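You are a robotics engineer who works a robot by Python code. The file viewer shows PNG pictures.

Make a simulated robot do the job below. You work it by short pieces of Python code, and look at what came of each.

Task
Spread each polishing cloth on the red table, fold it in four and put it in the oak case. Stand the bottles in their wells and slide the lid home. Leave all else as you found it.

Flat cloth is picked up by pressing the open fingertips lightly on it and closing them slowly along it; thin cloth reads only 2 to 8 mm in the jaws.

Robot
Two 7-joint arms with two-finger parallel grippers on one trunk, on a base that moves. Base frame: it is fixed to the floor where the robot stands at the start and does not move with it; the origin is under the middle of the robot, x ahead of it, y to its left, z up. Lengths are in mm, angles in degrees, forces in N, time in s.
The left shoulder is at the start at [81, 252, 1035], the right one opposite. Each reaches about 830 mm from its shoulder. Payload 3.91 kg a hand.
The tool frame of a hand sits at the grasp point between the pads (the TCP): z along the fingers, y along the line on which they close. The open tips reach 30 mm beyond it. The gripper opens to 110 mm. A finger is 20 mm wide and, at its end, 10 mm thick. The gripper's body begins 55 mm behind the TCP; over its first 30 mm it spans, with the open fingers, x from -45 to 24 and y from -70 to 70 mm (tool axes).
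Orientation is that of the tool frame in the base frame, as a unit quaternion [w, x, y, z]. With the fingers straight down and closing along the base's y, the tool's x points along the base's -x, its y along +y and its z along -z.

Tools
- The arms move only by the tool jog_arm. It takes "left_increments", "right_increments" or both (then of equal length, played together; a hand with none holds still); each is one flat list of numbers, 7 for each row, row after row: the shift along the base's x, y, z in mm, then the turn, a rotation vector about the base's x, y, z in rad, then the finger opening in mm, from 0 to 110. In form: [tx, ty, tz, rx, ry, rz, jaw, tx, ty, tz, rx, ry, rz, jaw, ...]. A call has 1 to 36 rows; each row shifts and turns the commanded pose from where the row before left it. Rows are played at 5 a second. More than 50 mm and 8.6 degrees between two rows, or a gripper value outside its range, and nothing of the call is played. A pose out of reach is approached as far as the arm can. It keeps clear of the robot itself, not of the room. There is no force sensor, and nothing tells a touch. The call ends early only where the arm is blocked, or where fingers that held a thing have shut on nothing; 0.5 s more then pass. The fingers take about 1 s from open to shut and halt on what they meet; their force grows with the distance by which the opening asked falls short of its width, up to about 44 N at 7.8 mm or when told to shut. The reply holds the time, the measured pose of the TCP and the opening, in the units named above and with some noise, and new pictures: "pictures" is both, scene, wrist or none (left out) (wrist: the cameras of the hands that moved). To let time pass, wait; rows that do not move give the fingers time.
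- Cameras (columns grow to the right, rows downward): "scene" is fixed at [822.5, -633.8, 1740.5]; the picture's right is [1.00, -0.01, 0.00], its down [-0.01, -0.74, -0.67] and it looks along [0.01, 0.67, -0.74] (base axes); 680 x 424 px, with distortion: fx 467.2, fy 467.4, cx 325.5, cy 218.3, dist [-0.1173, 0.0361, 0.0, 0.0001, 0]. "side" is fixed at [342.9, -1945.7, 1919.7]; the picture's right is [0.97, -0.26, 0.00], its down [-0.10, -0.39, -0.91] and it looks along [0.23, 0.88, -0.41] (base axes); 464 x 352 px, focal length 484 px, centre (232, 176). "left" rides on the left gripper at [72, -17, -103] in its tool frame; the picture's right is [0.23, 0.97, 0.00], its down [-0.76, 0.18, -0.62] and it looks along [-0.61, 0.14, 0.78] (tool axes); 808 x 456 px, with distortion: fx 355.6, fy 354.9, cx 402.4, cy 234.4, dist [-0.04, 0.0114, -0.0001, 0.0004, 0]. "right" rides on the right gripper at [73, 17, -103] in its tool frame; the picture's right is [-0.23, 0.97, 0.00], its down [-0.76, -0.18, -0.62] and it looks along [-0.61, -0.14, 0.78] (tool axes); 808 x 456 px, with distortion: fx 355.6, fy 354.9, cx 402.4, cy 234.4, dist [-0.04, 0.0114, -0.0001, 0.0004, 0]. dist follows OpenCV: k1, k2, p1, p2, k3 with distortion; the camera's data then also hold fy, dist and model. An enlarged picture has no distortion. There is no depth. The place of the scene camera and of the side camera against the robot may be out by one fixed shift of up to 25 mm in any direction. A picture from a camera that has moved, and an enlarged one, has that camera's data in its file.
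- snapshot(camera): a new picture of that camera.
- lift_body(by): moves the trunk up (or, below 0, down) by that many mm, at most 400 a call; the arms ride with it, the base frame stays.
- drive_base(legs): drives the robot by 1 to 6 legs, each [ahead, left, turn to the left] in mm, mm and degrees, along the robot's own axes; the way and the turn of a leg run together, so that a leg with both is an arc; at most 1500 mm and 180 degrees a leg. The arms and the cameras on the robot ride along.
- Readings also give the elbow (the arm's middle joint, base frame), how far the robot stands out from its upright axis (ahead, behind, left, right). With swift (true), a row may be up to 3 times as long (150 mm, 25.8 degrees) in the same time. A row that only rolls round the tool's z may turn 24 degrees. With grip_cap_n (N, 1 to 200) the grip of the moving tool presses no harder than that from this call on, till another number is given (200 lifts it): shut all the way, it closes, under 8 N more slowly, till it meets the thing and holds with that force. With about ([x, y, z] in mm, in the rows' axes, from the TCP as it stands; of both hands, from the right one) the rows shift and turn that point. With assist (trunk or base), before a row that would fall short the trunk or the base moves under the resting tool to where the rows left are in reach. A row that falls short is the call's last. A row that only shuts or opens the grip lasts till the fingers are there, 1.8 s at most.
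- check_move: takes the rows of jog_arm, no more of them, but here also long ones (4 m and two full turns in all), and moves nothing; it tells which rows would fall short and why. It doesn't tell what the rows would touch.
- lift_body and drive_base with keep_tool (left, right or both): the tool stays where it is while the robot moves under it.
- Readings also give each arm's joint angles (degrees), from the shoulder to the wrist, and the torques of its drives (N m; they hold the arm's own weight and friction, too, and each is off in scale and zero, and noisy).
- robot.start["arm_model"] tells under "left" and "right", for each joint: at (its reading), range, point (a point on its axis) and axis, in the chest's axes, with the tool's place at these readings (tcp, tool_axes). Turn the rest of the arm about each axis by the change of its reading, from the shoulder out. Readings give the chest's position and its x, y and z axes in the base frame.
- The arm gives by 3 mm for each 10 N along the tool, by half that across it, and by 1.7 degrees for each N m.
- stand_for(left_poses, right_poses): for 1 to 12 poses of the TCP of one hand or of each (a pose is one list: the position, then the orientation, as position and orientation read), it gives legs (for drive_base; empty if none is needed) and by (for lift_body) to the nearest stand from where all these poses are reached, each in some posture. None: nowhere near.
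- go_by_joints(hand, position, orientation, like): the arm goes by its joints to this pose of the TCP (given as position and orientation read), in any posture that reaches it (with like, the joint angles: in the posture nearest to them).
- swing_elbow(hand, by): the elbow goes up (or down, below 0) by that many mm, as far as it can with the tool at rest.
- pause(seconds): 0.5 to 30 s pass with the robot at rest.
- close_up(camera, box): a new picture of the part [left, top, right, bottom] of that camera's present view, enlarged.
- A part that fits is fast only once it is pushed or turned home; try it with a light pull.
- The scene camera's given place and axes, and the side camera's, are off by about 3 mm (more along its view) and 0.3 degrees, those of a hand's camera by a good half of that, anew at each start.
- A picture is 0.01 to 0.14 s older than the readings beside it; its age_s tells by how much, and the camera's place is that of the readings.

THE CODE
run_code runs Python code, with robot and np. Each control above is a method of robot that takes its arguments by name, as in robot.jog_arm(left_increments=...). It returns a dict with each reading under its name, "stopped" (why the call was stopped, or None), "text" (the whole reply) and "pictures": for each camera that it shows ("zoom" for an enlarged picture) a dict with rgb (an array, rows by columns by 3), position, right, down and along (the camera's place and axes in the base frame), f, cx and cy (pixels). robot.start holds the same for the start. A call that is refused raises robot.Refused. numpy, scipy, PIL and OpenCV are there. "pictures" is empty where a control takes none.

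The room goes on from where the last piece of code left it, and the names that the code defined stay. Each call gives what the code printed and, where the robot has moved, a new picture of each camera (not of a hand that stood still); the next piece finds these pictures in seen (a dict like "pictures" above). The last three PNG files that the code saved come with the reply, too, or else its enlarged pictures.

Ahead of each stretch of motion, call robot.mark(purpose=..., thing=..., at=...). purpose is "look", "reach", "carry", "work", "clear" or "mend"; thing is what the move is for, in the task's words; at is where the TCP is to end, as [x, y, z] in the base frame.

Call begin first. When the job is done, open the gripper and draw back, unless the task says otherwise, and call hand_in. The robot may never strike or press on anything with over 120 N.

Request:
begin()

```text
The code runs in /workdir/runs/start0.
time: 0.0
left_position: [426.5, 231.5, 944.3]
left_orientation: [-0.003, 0.0, 1.0, 0.002]
left_gripper_width: 110.0
left_joint angles: [111.7, 48.9, -56.2, 122.5, 97.0, -115.3, 72.9]
left_joint torques: [13.47, 0.6, 7.89, -1.88, -0.03, -0.18, -0.07]
left_elbow: [317.1, 486.0, 1002.0]
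right_position: [320.1, -170.2, 1044.0]
right_orientation: [-0.003, -0.001, 1.0, 0.002]
right_gripper_width: 110.0
right_joint angles: [131.4, 38.8, -54.1, 130.8, -56.1, 114.8, -78.5]
right_joint torques: [12.63, -0.27, 6.08, -2.07, -0.02, 0.09, -0.1]
right_elbow: [350.9, -442.0, 1089.1]
trunk travel left (down, up): [-296.0, 218.0]
robot x, y, heading: [-2.2, -1.0, 0.2]
stands out: [470.0, 320.0, 560.0, 520.0]
chest position: [64.7, 0.1, 1046.2]
chest axes: [[0.8308, 0.0, -0.5566], [0.0, 1.0, 0.0], [0.5566, 0.0, 0.8308]]
at 0 s; pictures: scene, right, left, side
```

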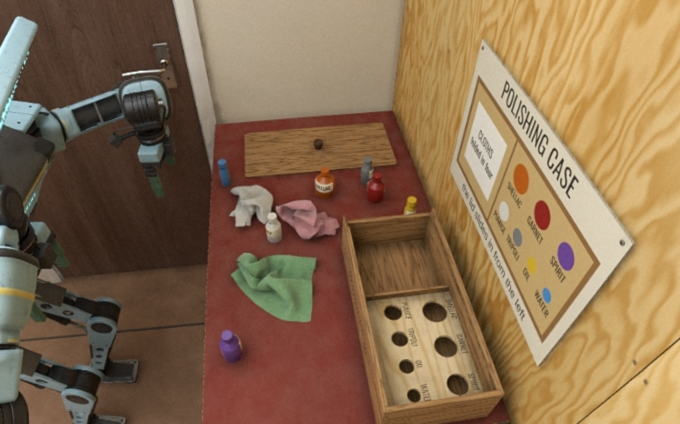

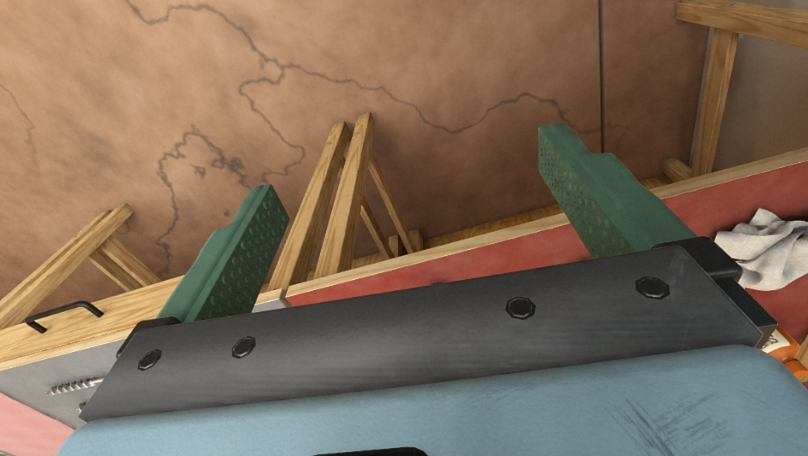

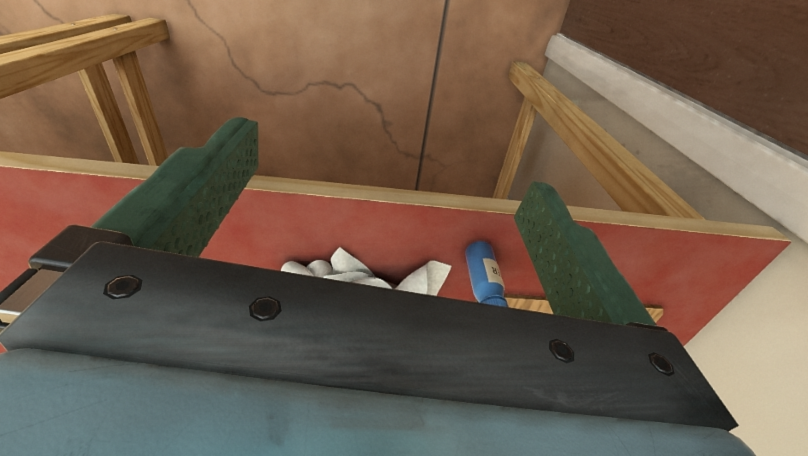

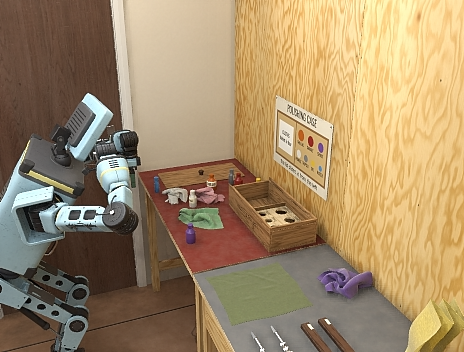

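```python
import numpy as np, cv2
from PIL import Image
S=robot.start
print(S.keys())
for k,v in S['pictures'].items():
    print(k,{a:(b if a!='rgb' else b.shape) for a,b in v.items()})
print(S['arm_model'])
r=robot.close_up(camera='scene',box=[200,110,440,260])
z=r['pictures']['zoom']; print({a:(b if a!='rgb' else b.shape) for a,b in z.items()})
Z1=z
r=robot.close_up(camera='scene',box=[330,200,520,424]);Z2=r['pictures']['zoom']
r=robot.close_up(camera='scene',box=[440,30,640,380]);Z3=r['pictures']['zoom']
```

```text
dict_keys(['stopped', 'text', 'time', 'left_position', 'left_orientation', 'left_gripper_width', 'left_joint angles', 'left_joint torques', 'left_elbow', 'right_position', 'right_orientation', 'right_gripper_width', 'right_joint angles', 'right_joint torques', 'right_elbow', 'trunk travel left (down, up)', 'robot x, y, heading', 'stands out', 'chest position', 'chest axes', 'pictures', 'arm_model'])
scene {'position': array([ 822.5, -633.8, 1740.5]), 'right': array([ 0.9999, -0.0102,  0.    ]), 'down': array([-0.0076, -0.7423, -0.67  ]), 'along': array([ 0.0069,  0.6699, -0.7424]), 'f': 467.2, 'cx': 325.5, 'cy': 218.3, 'fy': 467.4, 'dist': array([-1.173e-01,  3.610e-02,  0.000e+00,  1.000e-04,  0.000e+00]), 'model': 'radial', 'age_s': 0.08, 'rgb': (424, 680, 3)}
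right {'position': array([ 248.1, -153.6, 1147.1]), 'right': array([0.2236, 0.9747, 0.0026]), 'down': array([ 0.765 , -0.1771,  0.6192]), 'along': array([ 0.604 , -0.1364, -0.7852]), 'f': 355.6, 'cx': 402.4, 'cy': 234.4, 'fy': 354.9, 'dist': array([-0.04  ,  0.0114, -0.0001,  0.0004,  0.    ]), 'model': 'radial', 'age_s': 0.05, 'rgb': (456, 808, 3)}
left {'position': array([ 354.9,  213.5, 1047.4]), 'right': array([-0.2291,  0.9734,  0.0056]), 'down': array([0.7648, 0.1765, 0.6196]), 'along': array([ 0.6021,  0.1461, -0.785 ]), 'f': 355.6, 'cx': 402.4, 'cy': 234.4, 'fy': 354.9, 'dist': array([-0.04  ,  0.0114, -0.0001,  0.0004,  0.    ]), 'model': 'radial', 'age_s': 0.029, 'rgb': (456, 808, 3)}
side {'position': array([  342.9, -1945.7,  1919.7]), 'right': array([ 0.9665, -0.2567,  0.    ]), 'down': array([-0.1047, -0.3942, -0.913 ]), 'along': array([ 0.2344,  0.8825, -0.4079]), 'f': 483.6, 'cx': 232.0, 'cy': 176.0, 'age_s': 0.114, 'rgb': (352, 464, 3)}
{'left': {'at': [111.73, 48.89, -56.21, 122.5, 96.96, -115.3, 72.88], 'range': [[-66.0, 170.0], [-23.0, 147.0], [-147.0, 147.0], [2.0, 144.0], [-164.0, 164.0], [-115.0, 115.0], [-172.0, 172.0]], 'point': [[20.0, 182.0, 0.0], [20.0, 252.0, 0.0], [81.0, 327.2, 24.3], [234.5, 486.4, 103.5], [254.9, 411.5, 170.9], [252.6, 230.7, 275.4], [282.9, 230.9, 229.6]], 'axis': [[0.0, -1.0, 0.0], [-0.3703, 0.0, 0.9289], [-0.6108, -0.7534, -0.2435], [0.697, -0.3657, -0.6169], [0.0112, 0.8657, -0.5004], [-0.7962, -0.295, -0.5282], [-0.5517, -0.0044, 0.834]], 'slides': [False, False, False, False, False, False, False], 'tcp': [357.4, 231.5, 117.0], 'tool_axes': [[-0.834, -0.0007, -0.5517], [-0.003, 1.0, 0.0032], [0.5517, 0.0044, -0.834]]}, 'right': {'at': [131.44, 38.84, -54.1, 130.79, -56.12, 114.8, -78.45], 'range': [[-66.0, 170.0], [-23.0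, 147.0], [-147.0, 147.0], [2.0, 144.0], [-164.0, 164.0], [-115.0, 115.0], [-172.0, 172.0]], 'point': [[20.0, -182.0, 0.0], [20.0, -252.0, 0.0], [78.3, -314.6, 51.5], [214.1, -441.8, 194.8], [189.2, -356.4, 246.4], [108.4, -171.1, 298.7], [138.8, -170.9, 252.9]], 'axis': [[0.0, -1.0, 0.0], [0.6618, 0.0, -0.7497], [0.5839, -0.6271, 0.5155], [-0.8118, -0.4567, 0.3639], [-0.3869, 0.8874, 0.2506], [-0.8157, -0.2026, -0.5419], [0.5527, 0.0037, -0.8334]], 'slides': [False, False, False, False, False, False, False], 'tcp': [213.4, -170.3, 140.4], 'tool_axes': [[-0.8334, -0.0025, -0.5527], [-0.0042, 1.0, 0.0017], [0.5527, 0.0037, -0.8334]]}}
{'position': array([ 822.5, -633.8, 1740.5]), 'right': array([ 0.9999, -0.0102,  0.    ]), 'down': array([-0.0076, -0.7423, -0.67  ]), 'along': array([ 0.0069,  0.6699, -0.7424]), 'f': 1302.0, 'cx': 355.7, 'cy': 306.1, 'age_s': 0.08, 'rgb': (423, 680, 3)}
at 0 s; pictures: 002_zoom.png, 003_zoom.png, 004_zoom.png
```

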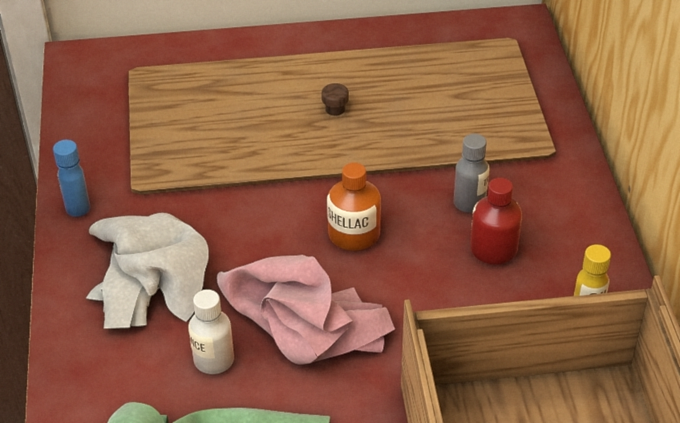

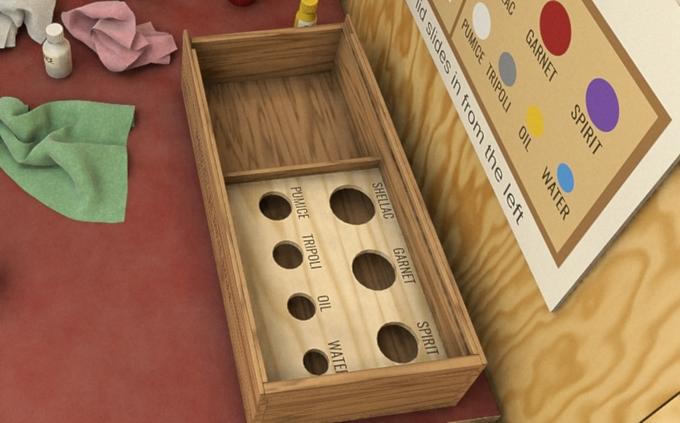

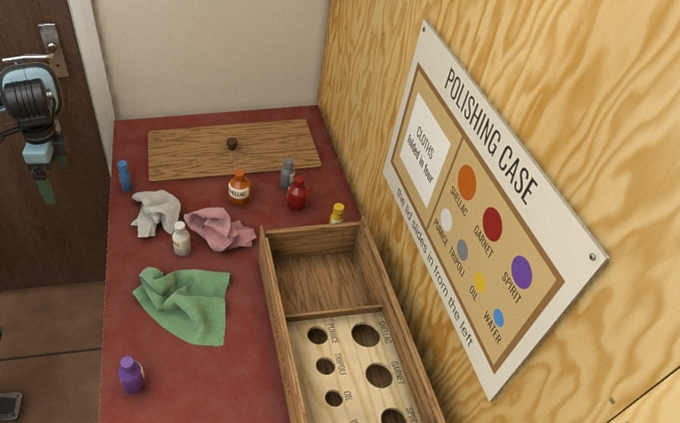

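```python
r=robot.close_up(camera='side',box=[130,150,330,290]);Z4=r['pictures']['zoom']
r=robot.close_up(camera='side',box=[135,160,245,250]);Z5=r['pictures']['zoom']
r=robot.close_up(camera='side',box=[215,165,325,260]);Z6=r['pictures']['zoom']
for z in (Z4,Z5,Z6): print({a:(b if a!='rgb' else b.shape) for a,b in z.items()})
```

```text
{'position': array([  342.9, -1945.7,  1919.7]), 'right': array([ 0.9665, -0.2567,  0.    ]), 'down': array([-0.1047, -0.3942, -0.913 ]), 'along': array([ 0.2344,  0.8825, -0.4079]), 'f': 1121.8, 'cx': 236.6, 'cy': 73.9, 'age_s': 0.114, 'rgb': (352, 464, 3)}
{'position': array([  342.9, -1945.7,  1919.7]), 'right': array([ 0.9665, -0.2567,  0.    ]), 'down': array([-0.1047, -0.3942, -0.913 ]), 'along': array([ 0.2344,  0.8825, -0.4079]), 'f': 1891.2, 'cx': 396.3, 'cy': 62.6, 'age_s': 0.114, 'rgb': (352, 464, 3)}
{'position': array([  342.9, -1945.7,  1919.7]), 'right': array([ 0.9665, -0.2567,  0.    ]), 'down': array([-0.1047, -0.3942, -0.913 ]), 'along': array([ 0.2344,  0.8825, -0.4079]), 'f': 1791.7, 'cx': 91.2, 'cy': 40.8, 'age_s': 0.114, 'rgb': (352, 464, 3)}
at 0 s; pictures: 005_zoom.png, 006_zoom.png, 007_zoom.png
```

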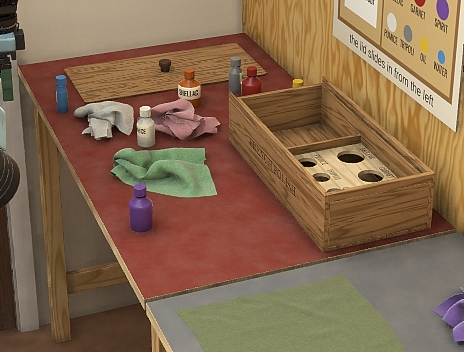

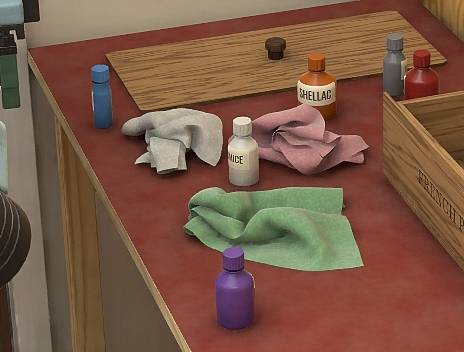

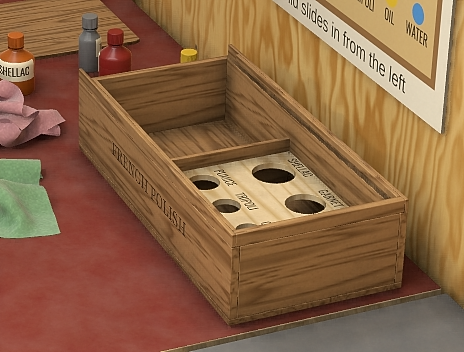

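```python
from scipy.spatial.transform import Rotation as Rot
def ray(c,u,v):
    fy=c.get('fy',c['f'])
    if 'dist' in c and c['dist'] is not None:
        K=np.array([[c['f'],0,c['cx']],[0,fy,c['cy']],[0,0,1.]])
        p=cv2.undistortPointsIter(np.array([[[u,v]]],float),K,np.array(c['dist'],float),None,None,(3,50,1e-9))[0,0]
    else: p=[(u-c['cx'])/c['f'],(v-c['cy'])/fy]
    d=p[0]*np.array(c['right'])+p[1]*np.array(c['down'])+np.array(c['along'])
    return np.array(c['position'],float),d/np.linalg.norm(d)
def onz(c,u,v,z):
    o,d=ray(c,u,v); return o+d*(z-o[2])/d[2]
def proj(c,P):
    P=np.array(P,float); q=P-np.array(c['position'])
    x=q@np.array(c['right']);y=q@np.array(c['down']);z=q@np.array(c['along'])
    x=x/z;y=y/z
    if 'dist' in c and c['dist'] is not None:
        k1,k2,p1,p2,k3=c['dist'];r2=x*x+y*y;s=1+k1*r2+k2*r2*r2+k3*r2**3
        x,y=x*s+2*p1*x*y+p2*(r2+2*x*x),y*s+p1*(r2+2*y*y)+2*p2*x*y
    return np.stack([c['f']*x+c['cx'],c.get('fy',c['f'])*y+c['cy']],-1)
def tri(*obs):
    A=np.zeros((3,3));b=np.zeros(3);R=[]
    for c,u,v in obs:
        o,d=ray(c,u,v);M=np.eye(3)-np.outer(d,d);A+=M;b+=M@o;R.append((o,M))
    P=np.linalg.solve(A,b)
    return P,[round(float(np.linalg.norm(M@(P-o))),1) for o,M in R]
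np.set_printoptions(precision=1,suppress=True,linewidth=160)
def zoom(cam,box):
    return robot.close_up(camera=cam,box=[int(b) for b in box])['pictures']['zoom']
def save(img,name,s=1):
    im=Image.fromarray(np.ascontiguousarray(img).astype(np.uint8))
    if s!=1: im=im.resize((int(im.width*s),int(im.height*s)),Image.LANCZOS)
    im.save(name)
for n,a,b in [('blue top',(65,146),(100,68)),('white top',(207,297),(241,121)),('orange top',(354,169),(317,57)),('grey top',(474,141),(394,36)),('red top',(500,185),(422,53)),('knob',(335,91),(275,41)),('table corner',(46,41),(28,49)),('lid c',(134,190),(141,111)),('lid c2',(129,69),(106,54))]:
    print(n,*tri((Z1,*a),(Z5,*b)))
for n,a,b in [('case near front',(264,384),(234,229)),('case near back',(484,356),(407,199)),('case far front',(184,31),(80,69)),('case far back',(349,16),(230,45)),('yellow',(311,1),(188,52))]:
    print(n,*tri((Z2,*a),(Z6,*b)))
A=zoom('scene',[110,120,190,210])
B=zoom('side',[85,120,155,200])
```

```text
blue top [548.2 336.4 902.5] [0.8, 0.8]
white top [699.  138.4 899.3] [1.4, 1.4]
orange top [830.4 299.2 902.6] [0.1, 0.1]
grey top [947.3 338.4 903.5] [1.0, 1.0]
red top [968.1 274.4 903.4] [0.1, 0.1]
knob [810.8 484.7 849.8] [1.0, 1.0]
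table corner [472.3 621.7 817.4] [0.8, 0.8]
lid c [601.9 361.2 821.6] [1.9, 1.9]
lid c2 [577.6 556.6 825.6] [0.4, 0.4]
case near front [ 928.7 -348.3  938.9] [1.0, 1.0]
case near back [1143.5 -321.7  931.1] [0.2, 0.2]
case far front [870.8  95.6 937.5] [0.7, 0.7]
case far back [1085.8  121.4  935.8] [1.5, 1.5]
yellow [1047.8  181.2  903.4] [2.6, 2.6]
at 0 s; pictures: 008_zoom.png, 009_zoom.png
```

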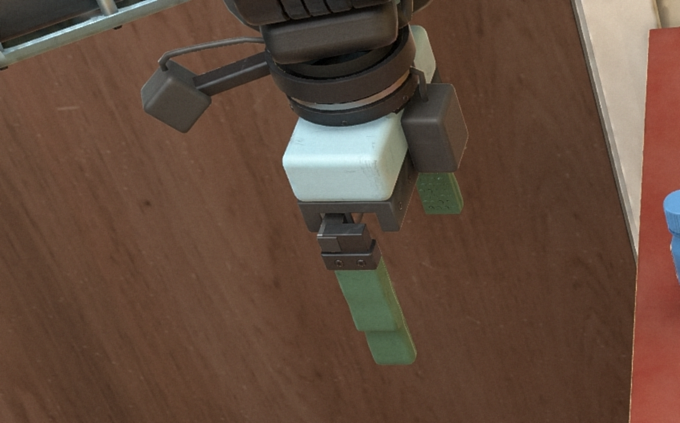

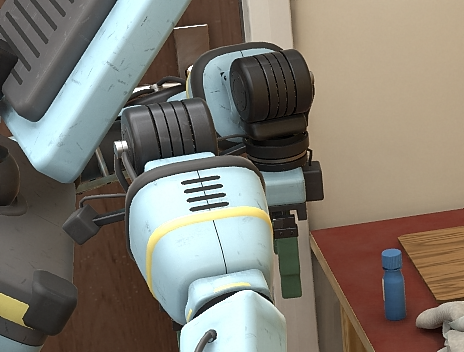

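```python
print(tri((A,394,364),(B,292,297)))
L=S['pictures']['left'];Rr=S['pictures']['right']
for dy in (-65,-55,55,65):
  for dx in (-10,10):
    P=np.array([426.5+dx,231.5+dy,914.3]); print(dx,dy,proj(A,P),proj(B,P),proj(L,P))
print('table corner',proj(L,[472.3,621.7,817.4]), proj(L,[548.2,336.4,817]))
print(tri((Z1,46,41),(Z5,28,49),(L,789,240)))
ZL=zoom('left',[400,150,808,380])
ZR=zoom('right',[200,200,500,370])
```

```text
(array([424.6, 165.7, 938. ]), [1.7, 1.7])
-10 -65 [388.7 392.1] [287.4 318.4] [244.3 120.7]
10 -65 [426.  391.8] [306.2 316.4] [245.9 166.4]
-10 -55 [393.  378.8] [286.7 314.5] [270.8 126.2]
10 -55 [430.  378.5] [305.4 312.5] [270.3 171.2]
-10 55 [437.  241.9] [279.4 273.3] [532.9 182.3]
10 55 [471.8 241.7] [297.4 271.4] [513.7 218.9]
-10 65 [440.8 230.3] [278.7 269.7] [553.9 186.9]
10 65 [475.4 230. ] [296.7 267.8] [533.4 222.9]
table corner [811.  255.7] [485.8 264.5]
(array([471.4, 618.9, 811.4]), [5.9, 7.2, 12.9])
at 0 s; pictures: 010_zoom.png, 011_zoom.png
```

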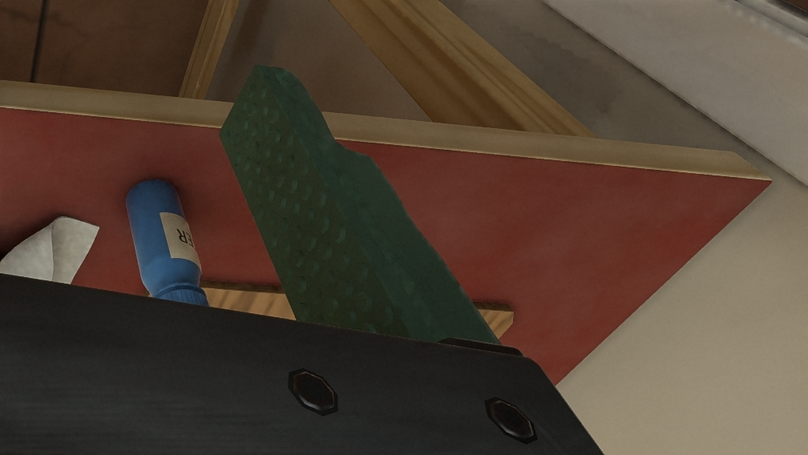

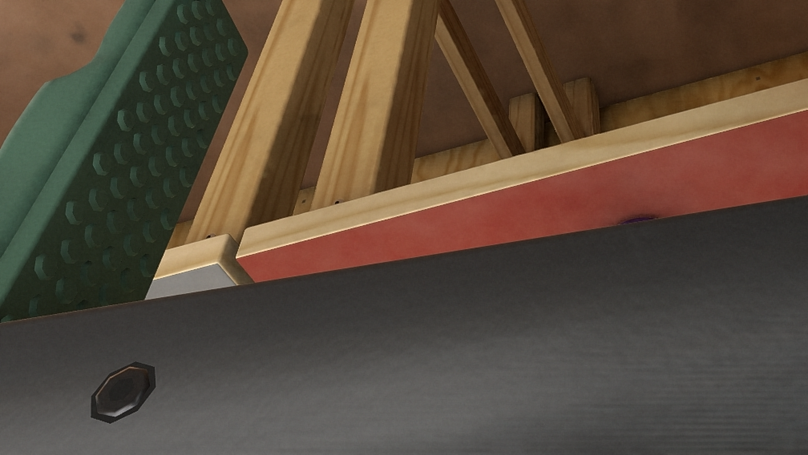

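```python
from scipy.optimize import least_squares
def sh(c,s):
    c=dict(c);c['position']=np.array(c['position'])+s;return c
def res(s):
    out=[]
    for obs in [[(sh(Z1,s),46,41),(sh(Z5,s),28,49),(ZL,771,181)]]:
        P,_=tri(*obs)
        for c,u,v in obs:
            o,d=ray(c,u,v);out+=list((np.eye(3)-np.outer(d,d))@(P-o))
    for c,u,v in [(sh(A,s),394,364),(sh(B,s),292,297)]:
        o,d=ray(c,u,v);P=np.array([426.5,166.5,914.3]);out+=list((np.eye(3)-np.outer(d,d))@(P-o))
    obs=[(sh(Z4,s),145,301),(ZR,238,257)]
    P,_=tri(*obs)
    for c,u,v in obs:
        o,d=ray(c,u,v);out+=list((np.eye(3)-np.outer(d,d))@(P-o))
    return np.array(out)
r=least_squares(res,[0,0,-20.]);print(r.x,r.fun)
SH=r.x
print(tri((sh(Z4,SH),145,301),(ZR,238,257)), tri((sh(Z1,SH),46,41),(sh(Z5,SH),28,49),(ZL,771,181)))
def ortho(c,x0,x1,y0,y1,z,s=1.0,grid=50):
    # image: up = +x, left = +y
    xs=np.arange(x1,x0,-1/s);ys=np.arange(y1,y0,-1/s)
    X,Y=np.meshgrid(xs,ys,indexing='ij')
    P=np.stack([X,Y,np.full_like(X,z)],-1)
    uv=proj(c,P).astype(np.float32)
    dep=(P-np.array(c['position']))@np.array(c['along'])
    q=(P-np.array(c['position']));ang=dep/np.linalg.norm(q,axis=-1)
    uv[ang<0.5]=-100
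    im=cv2.remap(c['rgb'],uv[...,0],uv[...,1],cv2.INTER_CUBIC)
    if grid:
        ov=im.copy()
        for x in range(int(np.ceil(x0/grid))*grid,int(x1)+1,grid):
            r=int((x1-x)*s);cv2.line(ov,(0,r),(im.shape[1],r),(255,255,255),1)
        for y in range(int(np.ceil(y0/grid))*grid,int(y1)+1,grid):
            q=int((y1-y)*s);cv2.line(ov,(q,0),(q,im.shape[0]),(255,255,255),1)
        im=cv2.addWeighted(im,0.8,ov,0.2,0)
        for x in range(int(np.ceil(x0/grid))*grid,int(x1)+1,grid):
            cv2.putText(im,str(x),(2,int((x1-x)*s)-2),0,0.4,(255,255,0),1)
        for y in range(int(np.ceil(y0/grid))*grid,int(y1)+1,grid):
            cv2.putText(im,str(y),(int((y1-y)*s)+2,12),0,0.4,(255,255,0),1)
    return im
TZ=795
sc=sh(S['pictures']['scene'],SH)
save(ortho(sc,450,1250,-450,750,TZ,1.0),'o.png')
```

```text
[  2.2   0.7 -22.8] [-0.4  0.7  1.2  0.1 -0.2 -0.4  0.3 -0.6 -0.8 -1.1  0.1  0.7  0.9 -0.9 -1.9  0.6  0.2  0.5 -0.6 -0.2 -0.5]
(array([ 596. , -409.4,  792.5]), [0.8, 0.8]) (array([474.1, 624.7, 793.9]), [1.4, 0.4, 1.0])
at 0 s; pictures: o.png
```

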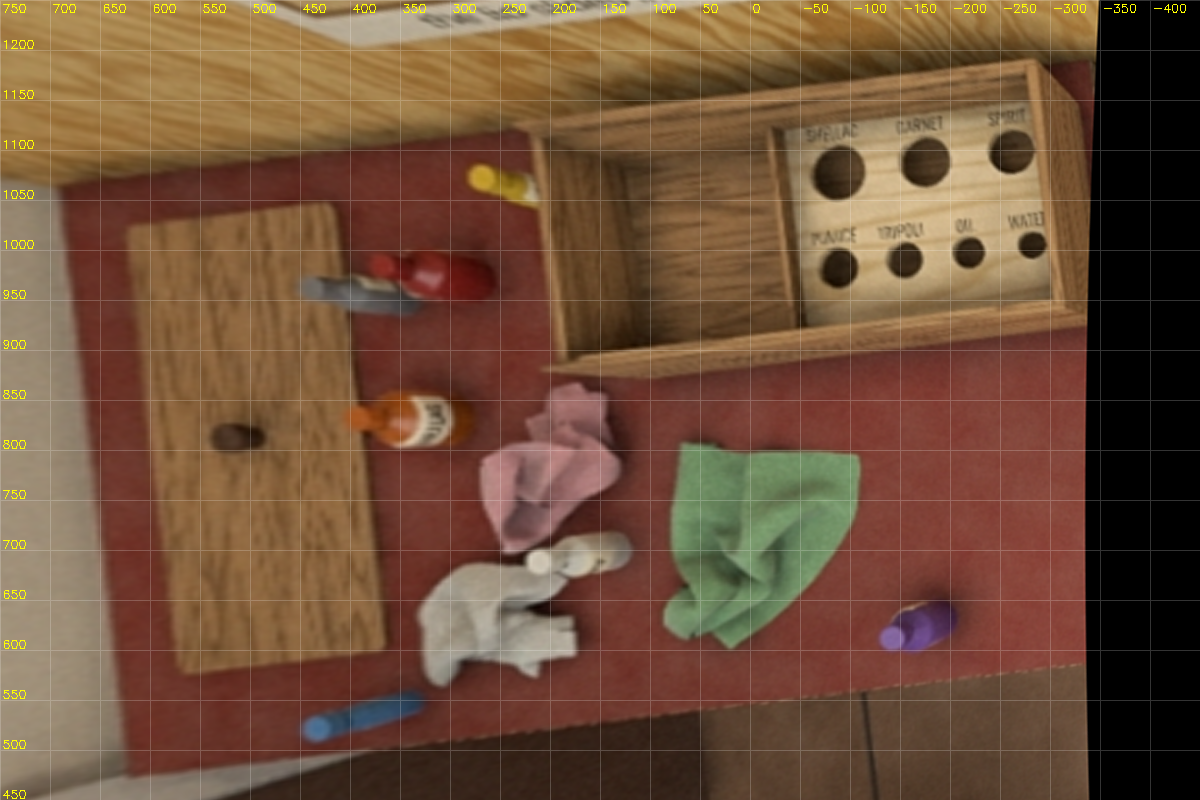

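```python
_zoom=zoom
def zoom(cam,box):
    z=_zoom(cam,box)
    return sh(z,SH) if cam in('scene','side') else z
TZ=793
G1=zoom('scene',[218,250,332,322])
W1=zoom('scene',[222,178,345,250])
O1=zoom('side',[190,250,390,352])
```

```text
at 0 s; pictures: 012_zoom.png, 013_zoom.png, 014_zoom.png
```

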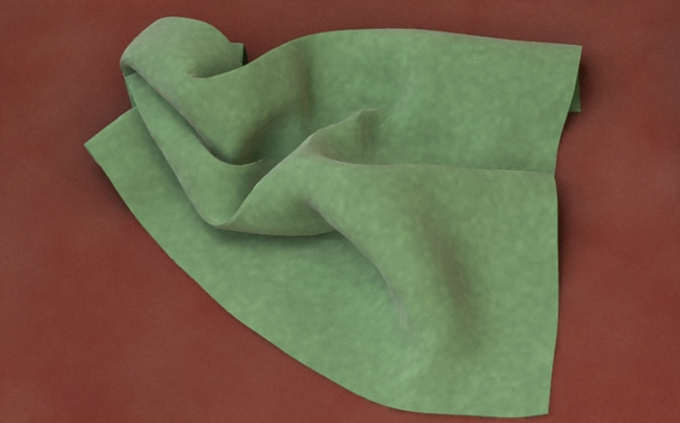

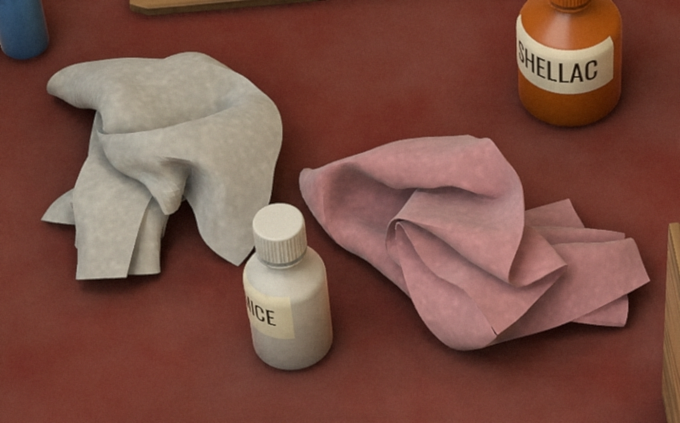

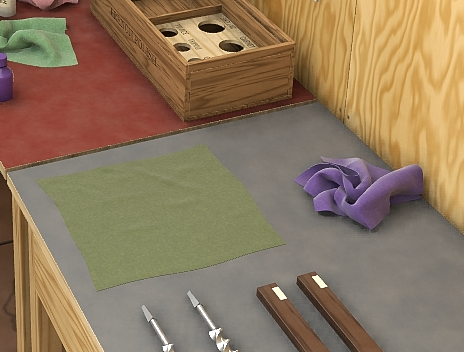

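```python
G2=zoom('side',[170,195,235,240])
W2=zoom('side',[158,175,230,215])
for p in [(84,146),(548,413),(582,45),(581,112),(243,43),(555,176),(135,106)]:
    print(p,onz(G1,*p,TZ+2))
save(np.hstack([ortho(G1,560,860,-150,130,TZ+3,2.5),ortho(G2,560,860,-150,130,TZ+3,2.5)]),'o.png')
save(G2['rgb'],'g2.png',2);save(W2['rgb'],'w2.png',2)
```

```text
(84, 146) [602.8  17.9 795. ]
(548, 413) [ 796.5 -108.3  795. ]
(582, 45) [809.   68.2 795. ]
(581, 112) [808.7  33.1 795. ]
(243, 43) [664.   70.8 795. ]
(555, 176) [798.1   1.  795. ]
(135, 106) [621.6  38.1 795. ]
at 0 s; pictures: o.png, g2.png, w2.png
```

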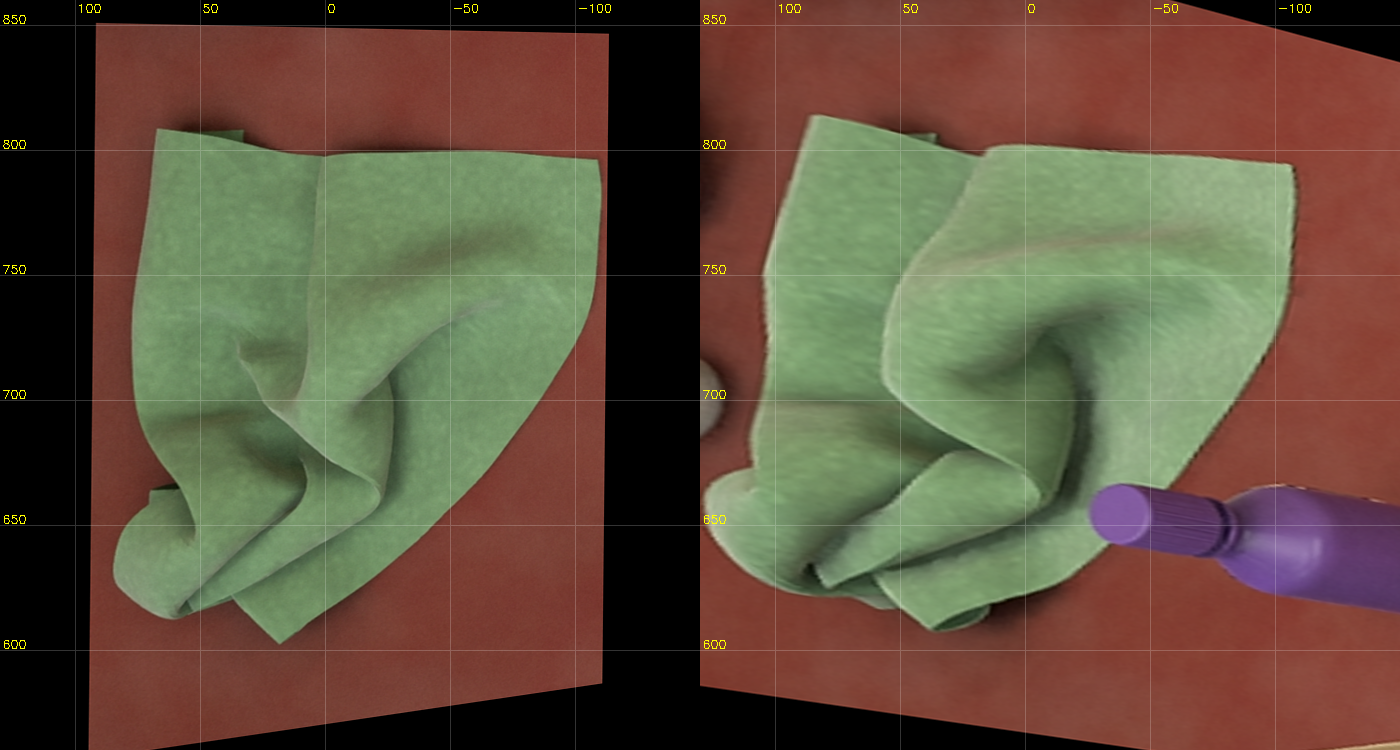

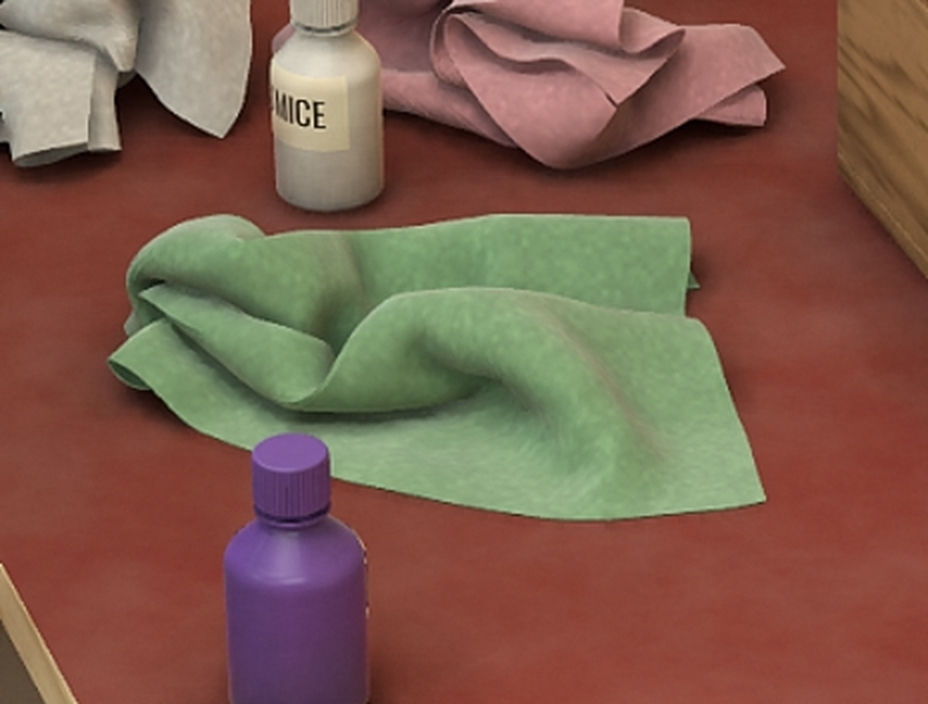

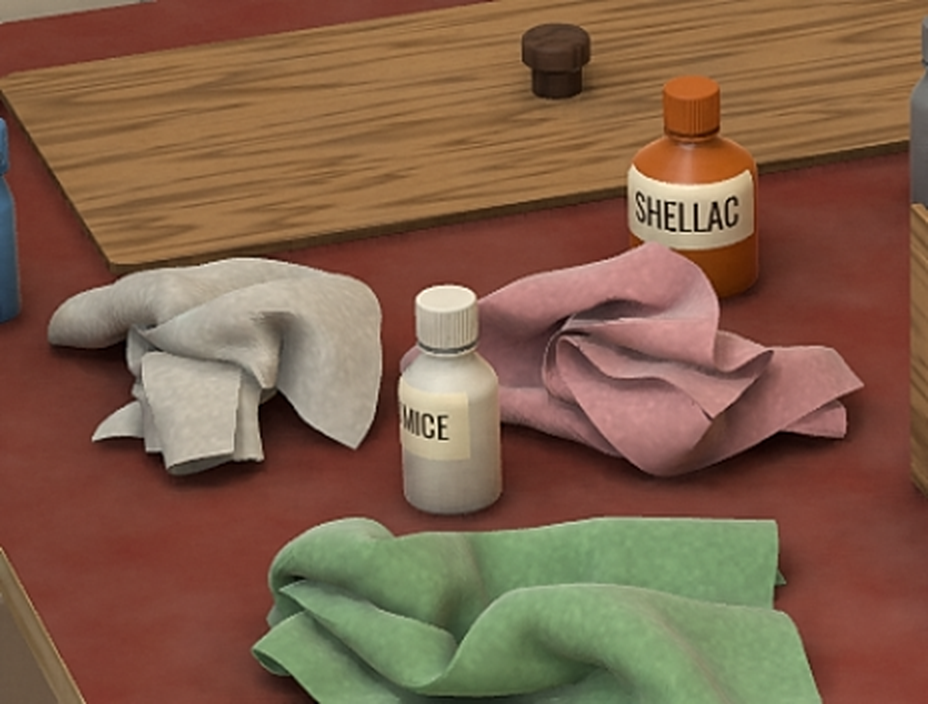

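```python
C1=zoom('scene',[335,205,465,305])
C2=zoom('scene',[355,285,510,424])
R1=zoom('side',[0,80,200,352])
for p in [(37,180),(205,146),(286,243),(96,290)]: print(onz(O1,*p,TZ))
```

```text
[ 639.9 -449.2  793. ]
[ 939.4 -428.   793. ]
[ 970.2 -701.   793. ]
[ 666.6 -726.8  793. ]
at 0 s; pictures: 017_zoom.png, 018_zoom.png, 019_zoom.png
```

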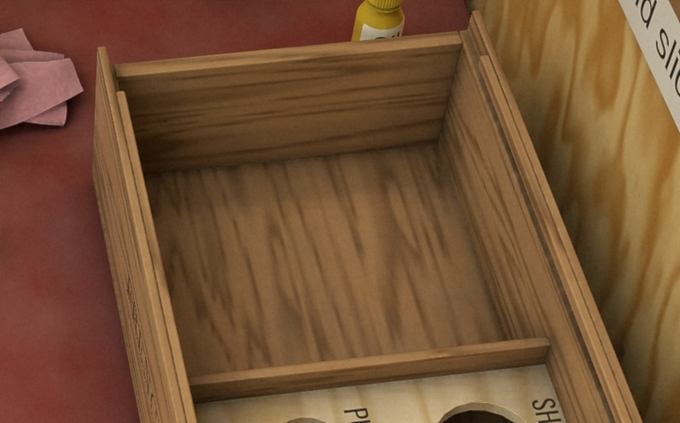

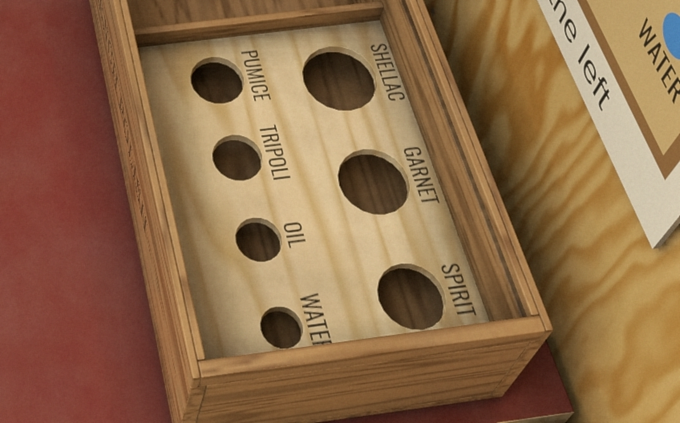

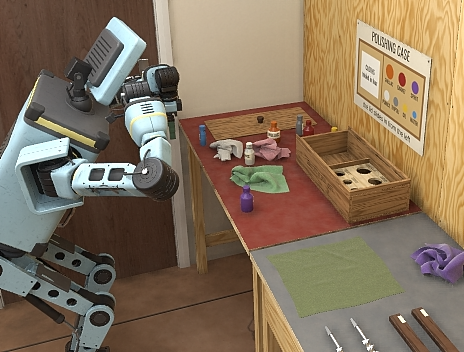

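```python
TH=np.radians(6.9)
EU=np.array([np.cos(TH),np.sin(TH),0]);EV=np.array([-np.sin(TH),np.cos(TH),0]);EZ=np.array([0,0,1.])
O=np.array([596.,-409.4,TZ])
def T(P):
    q=np.array(P,float)-O;return np.array([q@EU,q@EV,q[2]])
def Bs(u,v,h): return O+u*EU+v*EV+h*EZ
z1,z2,z5,z6=[sh(z,SH) for z in (Z1,Z2,Z5,Z6)]
for n,a,b in [('blue top',(65,146),(100,68)),('white top',(207,297),(241,121)),('orange top',(354,169),(317,57)),('grey top',(474,141),(394,36)),('red top',(500,185),(422,53)),('knob',(335,91),(275,41)),('table corner',(46,41),(28,49)),('lid c',(134,190),(141,111)),('lid c2',(129,69),(106,54))]:
    print(n,T(tri((z1,*a),(z5,*b))[0]))
for n,a,b in [('case near front',(264,384),(234,229)),('case near back',(484,356),(407,199)),('case far front',(184,31),(80,69)),('case far back',(349,16),(230,45)),('shellac well',(352,204),(273,174)),('garnet well',(374,270),(304,205)),('div back top',(379,160),(288,141)),('floor back far',(333,70),(226,120))]:
    print(n,T(tri((z2,*a),(z6,*b))[0]))
print('purple',T(onz(z5,233,253,TZ+88)), T(onz(sc,227,333,TZ+88)))
print('floor',T(onz(C1,143,172,TZ+8)),T(onz(C1,437,142,TZ+8)))
def quat(Rm):
    q=Rot.from_matrix(Rm).as_quat();return [float(q[3]),float(q[0]),float(q[1]),float(q[2])]
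def mat(q): return Rot.from_quat([q[1],q[2],q[3],q[0]]).as_matrix()
R0=np.diag([-1.,1,-1])
def ori(yaw=0,pitch=0,roll=0):
    """table-frame: yaw about z of hand (0: closing along v), then lean: pitch>0 fingers point toward +u, roll>0 fingers point toward +v"""
    return (Rot.from_euler('z',TH)*Rot.from_rotvec(np.radians([roll,-pitch,0]))*Rot.from_euler('z',np.radians(yaw))).as_matrix()@R0
def pose(p,Rm): return [float(x) for x in p]+quat(Rm)
print(robot.stand_for(left_poses=[pose(Bs(u,v,h),ori()) for u,v,h in[(60,500,30),(300,450,30),(100,650,30),(200,400,350)]],right_poses=[pose(Bs(u,v,h),ori()) for u,v,h in[(60,100,30),(300,100,30),(300,300,30),(200,200,350)]]))
print(robot.stand_for(left_poses=[pose(Bs(u,v,h),ori()) for u,v,h in[(440,370,60),(500,480,100)]],right_poses=[pose(Bs(u,v,h),ori()) for u,v,h in[(500,80,100),(500,80,250)]]))
```

```text
blue top [ 44.4 746.6  86.8]
white top [170.3 531.9  83.5]
orange top [320.  675.8  86.9]
grey top [440.9 700.6  87.7]
red top [453.8 634.6  87.7]
knob [322.9 862.3  34.1]
table corner [   3.3 1038.9    1.6]
lid c [100.6 764.7   5.8]
lid c2 [100.  961.6   9.9]
case near front [339.9  21.1 123.1]
case near back [556.3  21.7 115.3]
case far front [335.7 468.8 121.7]
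case far back [552.2 468.6 120. ]
shellac well [499.7 234.6  52. ]
garnet well [499.1 150.7  52.3]
div back top [543.6 280.2  67.6]
floor back far [550.6 471.    7. ]
purple [ 60.9 216.8  88. ] [ 63.6 219.2  88. ]
floor [366.3 468.3   8. ] [547.7 468.1   8. ]
{'stopped': None, 'text': 'legs: [[300.0, 0.0, 0.0]]\nby: 100.0', 'legs': [[300.0, 0.0, 0.0]], 'by': 100.0, 'pictures': {}}
{'stopped': None, 'text': 'legs: [[450.0, -75.0, 0.0]]\nby: 0.0', 'legs': [[450.0, -75.0, 0.0]], 'by': 0.0, 'pictures': {}}
at 0 s; pictures: scene, side
```

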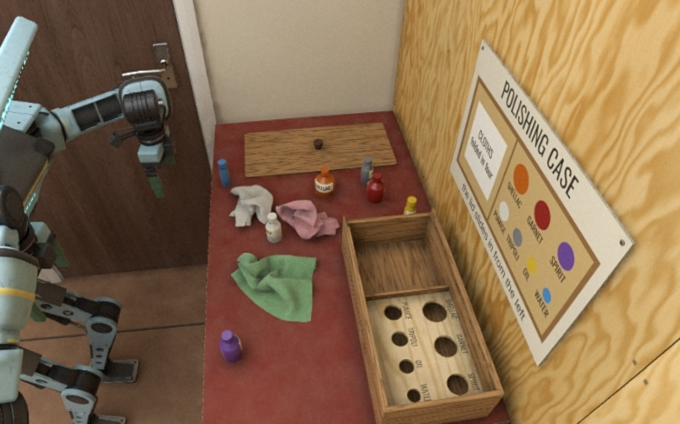

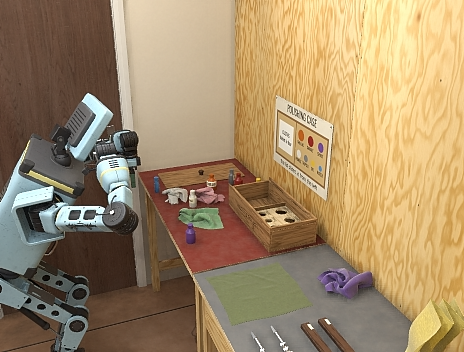

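```python
AM=S['arm_model']
def rv(a,t):
    x,y,z=a;c=np.cos(t);s=np.sin(t);C=1-c
    return np.array([[c+x*x*C,x*y*C-z*s,x*z*C+y*s],[y*x*C+z*s,c+y*y*C,y*z*C-x*s],[z*x*C-y*s,z*y*C+x*s,c+z*z*C]])
_AM={h:dict(at=np.array(AM[h]['at']),pt=np.array(AM[h]['point']),ax=np.array(AM[h]['axis'])/np.linalg.norm(AM[h]['axis'],axis=1)[:,None],tcp=np.array(AM[h]['tcp']),R=np.array(AM[h]['tool_axes']).T,rg=np.array(AM[h]['range'])) for h in('left','right')}
def fk(h,q):
    m=_AM[h];Rm=np.eye(3);t=np.zeros(3);pts=[];axs=[]
    for i in range(7):
        p=Rm@m['pt'][i]+t;a=Rm@m['ax'][i];pts.append(p);axs.append(a)
        Ri=rv(a,np.radians(q[i]-m['at'][i]));Rm=Ri@Rm;t=Ri@(t-p)+p
    return Rm@m['tcp']+t,Rm@m['R'],np.array(pts),np.array(axs)
def ik(h,P,Rm,chest,q0,it=60):
    cp,cR=chest;p=cR.T@(np.array(P)-cp);Rd=cR.T@Rm;q=np.array(q0,float);rg=_AM[h]['rg']
    for k in range(it):
        x,Rc,pts,axs=fk(h,q)
        e=np.r_[p-x,200*Rot.from_matrix(Rd@Rc.T).as_rotvec()]
        if np.linalg.norm(e)<0.5:break
        J=np.vstack([np.cross(axs,x-pts).T,200*axs.T])
        for _ in range(3):
            dq=J.T@np.linalg.solve(J@J.T+100*np.eye(6),e)
            bl=((q<=rg[:,0]+1)&(dq<0))|((q>=rg[:,1]-1)&(dq>0))
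            if not bl.any():break
            J[:,bl]=0
        dq=np.degrees(dq);dq*=min(1,15/max(np.abs(dq).max(),1e-9))
        q=np.clip(q+dq,rg[:,0]+1,rg[:,1]-1)
    return q,np.linalg.norm(e),(cR@pts.T).T+cp
def chest_of(s): return np.array(s['chest position']),np.array(s['chest axes']).T
def chest_at(u,v,dz=0,pitch=33.8,cx=67):
    return Bs(u+cx,v,1046+dz-TZ),(Rot.from_euler('z',TH)*Rot.from_euler('y',np.radians(pitch))).as_matrix()
print(T([0,0,0]))
for dz,pit,cx in[(0,33.8,67),(100,22,30)]:
  print('dz',dz)
  for hh in (30,300):
    print(' h',hh)
    for du in (200,280,360,440,520,600,680):
        row=''
        for dv in (450,350,250,150,50,-50,-150):
            q,e,_=ik('left',Bs(du,dv,hh),ori(),chest_at(0,0,dz,pit,cx),S['left_joint angles'])
            row+=' ok ' if e<1 else '%3d '%e
        print(du,row)
print(tri((sc,103,330),(sh(S['pictures']['side'],SH),76,288)),tri((sc,78,382),(sh(S['pictures']['side'],SH),73,317)))
```

```text
[-542.5  478.  -793. ]
dz 0
 h 30
200  22  77 103  76  19  ok  ok 
280  ok  29  46  28  ok  ok  ok 
360  ok  ok  ok  ok  ok  ok  ok 
440  ok  ok  ok  ok  ok  ok  ok 
520  ok  ok  ok  ok  ok  ok  ok 
600  ok  ok  ok  ok  ok  ok  17 
680  ok  ok  ok  ok  ok  31 113 
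 h 300
200  ok  41  ok  ok  ok  ok  ok 
280  75  27  ok  ok  ok  ok  ok 
360  44   8  ok  ok  ok  ok  ok 
440  13  ok  ok  ok  ok  ok  ok 
520  ok  ok  ok  ok  ok  ok  10 
600  ok  ok  ok  ok  ok   4  46 
680  29   9   2  10  29  61 130 
dz 100
 h 30
200  ok  31  50  30  ok  ok  ok 
280  ok  ok  ok  ok  ok  ok  ok 
360  ok  ok  ok  ok  ok  ok  ok 
440  ok  ok  ok  ok  ok  ok  ok 
520  ok  ok  ok  ok  ok  ok   3 
600  ok  ok  ok  ok  ok  ok  43 
680  28   8  ok   9  27  57 111 
 h 300
200  ok  24  42  22  ok  ok  ok 
280  ok  ok  ok  ok  ok  ok  ok 
360  ok  ok  ok  ok  ok  ok  ok 
440  ok  ok  ok  ok  ok  ok  ok 
520  ok  ok  ok  ok  ok  ok   6 
600  ok  ok  ok  ok  ok   1  44 
680  30  11   4  11  30  63 132 
(array([126.5,  62.4, 457.7]), [20.8, 20.8]) (array([ 103.9, -106.4,  436.8]), [6.6, 6.6])
at 0 s; pictures: none, as the robot has not moved
```

```python
from scipy.interpolate import PchipInterpolator, CubicHermiteSpline
ST=dict(S);JAW={'left':110.,'right':110.}
def upd(r):
    global ST
    if 'left_position' in r: ST=r
    if r.get('stopped'): print('STOPPED',r['stopped'])
    return r
def cur(h): return np.array(ST[h+'_position'],float),mat(ST[h+'_orientation'])
def show():
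    for h in('left','right'):
        p,Rm=cur(h);Rt=Rot.from_euler('z',-TH).as_matrix()@Rm
        print(h,'uvh',T(p),'z',np.round(Rt[:,2],2).tolist(),'y',np.round(Rt[:,1],2).tolist(),'w',ST[h+'_gripper_width'],'q',np.round(ST[h+'_joint angles']),'elb',T(ST[h+'_elbow']))
    print('t',ST['time'],'base',ST['robot x, y, heading'],'chest',T(ST['chest position']),np.round(ST['chest axes'][0],2).tolist(),ST['trunk travel left (down, up)'])
def herm(t,Y):
    d=PchipInterpolator(t,Y,axis=0).derivative()(t);d[0]=0;d[-1]=0
    return CubicHermiteSpline(t,Y,d,axis=0)
def plan(left=None,right=None,speed=170,aspeed=28,dur=None,start=None):
    """waypoints: (uvh or None, R or None, jaw or None); speed may be a list per segment"""
    W={h:w for h,w in(('left',left),('right',right)) if w}
    n=len(next(iter(W.values())));D={}
    for h,w in W.items():
        p,Rm=cur(h) if not(start and h in start) else start[h]
        ps=[T(p)];Rs=[Rm];js=[JAW[h]]
        for a in w:
            a=tuple(a)+(None,)*(3-len(a))
            ps.append(ps[-1] if a[0] is None else np.array(a[0],float));Rs.append(Rs[-1] if a[1] is None else a[1]);js.append(js[-1] if a[2] is None else a[2])
        D[h]=(np.array(ps),Rs,np.array(js,float))
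    sp=np.broadcast_to(speed,(n,));dt=np.zeros(n)
    for h,(ps,Rs,js) in D.items():
        for i in range(n):
            dt[i]=max(dt[i],np.linalg.norm(ps[i+1]-ps[i])/sp[i],np.degrees(Rot.from_matrix(Rs[i+1]@Rs[i].T).magnitude())/aspeed,0.2)
    if dur is not None: dt=np.maximum(dt,np.broadcast_to(dur,(n,)))
    for it in range(30):
        t=np.r_[0,np.cumsum(dt)];N=int(np.ceil(t[-1]/0.2));ts=np.linspace(0,t[-1],N+1);out={};worst=0
        for h,(ps,Rs,js) in D.items():
            P=herm(t,ps)(ts);P=np.array([Bs(*x) for x in P])
            ang=np.r_[0,np.cumsum([Rot.from_matrix(Rs[i+1]@Rs[i].T).magnitude()+1e-6 for i in range(n)])]
            sa=herm(t,ang)(ts);RR=[]
            for s in sa:
                i=min(max(np.searchsorted(ang,s)-1,0),n-1);f=(s-ang[i])/(ang[i+1]-ang[i])
                RR.append(Rot.from_rotvec(f*Rot.from_matrix(Rs[i+1]@Rs[i].T).as_rotvec()).as_matrix()@Rs[i])
            J=np.interp(ts,t,js);rows=[]
            for k in range(N):
                rows.append(np.r_[P[k+1]-P[k],Rot.from_matrix(RR[k+1]@RR[k].T).as_rotvec(),np.clip(J[k+1],0,110)])
            rows=np.array(rows);out[h]=rows
            worst=max(worst,np.linalg.norm(rows[:,:3],axis=1).max()/49,np.degrees(np.linalg.norm(rows[:,3:6],axis=1)).max()/8.4)
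        if worst<=1:break
        dt=dt*1.05
    return out
def play(rows,**kw):
    N=len(next(iter(rows.values())));nc=int(np.ceil(N/36));per=int(np.ceil(N/nc))
    for i in range(0,N,per):
        a={h+'_increments':[float(x) for x in r[i:i+per].ravel()] for h,r in rows.items()}
        r=upd(robot.jog_arm(**a,pictures='none',**kw))
        for h,rr in rows.items(): JAW[h]=float(rr[i:i+per][-1,6])
        if r['stopped']: print(r['text'][:600]);break
    return r
def chk(rows):
    N=len(next(iter(rows.values())));k=int(np.ceil(N/36));a={}
    for h,r in rows.items():
        o=[]
        for i in range(0,N,k):
            b=r[i:i+k];Rq=Rot.identity()
            for x in b:Rq=Rot.from_rotvec(x[3:6])*Rq
            o+=list(b[:,:3].sum(0))+list(Rq.as_rotvec())+[b[-1,6]]
        a[h+'_increments']=[float(x) for x in o]
    r=robot.check_move(**a);print(N,'rows:',r['text']);return r
def go(left=None,right=None,kw={},**k):
    return play(plan(left,right,**k),**kw)
def mark(p,thing,uvh): robot.mark(purpose=p,thing=thing,at=[float(x) for x in Bs(*uvh)])
def grip(left=None,right=None,n=1,**kw):
    rows={}
    for h,w in(('left',left),('right',right)):
        if w is not None:
            rows[h]=np.array([[0,0,0,0,0,0,j] for j in np.linspace(JAW[h],w,n+1)[1:]],float)
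    return play(rows,**kw)
PB=zoom('scene',[195,322,265,366]);PB2=zoom('side',[170,217,210,248])
mark('reach','purple bottle (stands where the cloths are to be spread)',(62,218,100))
upd(robot.lift_body(by=100));show()
tgt=Bs(-220,310,0);x,y,hd=ST['robot x, y, heading'];print(tgt)
# arc leg: chord is turned by half the turn
turn=np.degrees(TH)-hd;a=np.radians(hd+turn/2);d=tgt[:2]-[x,y]
leg=[float(d@[np.cos(a),np.sin(a)]),float(d@[-np.sin(a),np.cos(a)]),float(turn)];print(leg)
upd(robot.drive_base(legs=[leg]));show()
```

```text
left uvh [-91.2 656.8 251. ] z [-0.01, 0.01, -1.0] y [0.12, 0.99, 0.01] w 110.0 q [ 106.   48.  -57.  119.   96. -115.   70.] elb [-182.   918.8  309. ]
right uvh [-245.   270.6  349.7] z [-0.01, 0.01, -1.0] y [0.12, 0.99, 0.0] w 110.0 q [125.  39. -56. 128. -58. 115. -82.] elb [-265.    -1.7  393.9]
t 1.8 base [-2.2, -1.0, 0.2] chest [-495.9  472.4  349.1] [0.89, 0.0, -0.46] [-396.0, 118.0]
[ 340.4 -128.1  793. ]
[334.0252110251729, -148.0420918746882, 6.7]
left uvh [208.7 540.1 251.9] z [-0.01, 0.01, -1.0] y [0.0, 1.0, 0.01] w 110.0 q [ 106.   48.  -57.  119.   96. -115.   70.] elb [ 89.7 790.2 310. ]
right uvh [ 99.9 138.6 351.5] z [-0.01, 0.0, -1.0] y [0.0, 1.0, 0.0] w 110.0 q [125.  39. -56. 128. -58. 115. -82.] elb [ 112.5 -134.2  394.8]
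t 4.3 base [341.6, -129.0, 6.5] chest [-172.6  310.5  349.2] [0.88, 0.1, -0.45] [-397.0, 118.0]
at 4 s; pictures: scene, right, left, side, 023_zoom.png, 024_zoom.png
```

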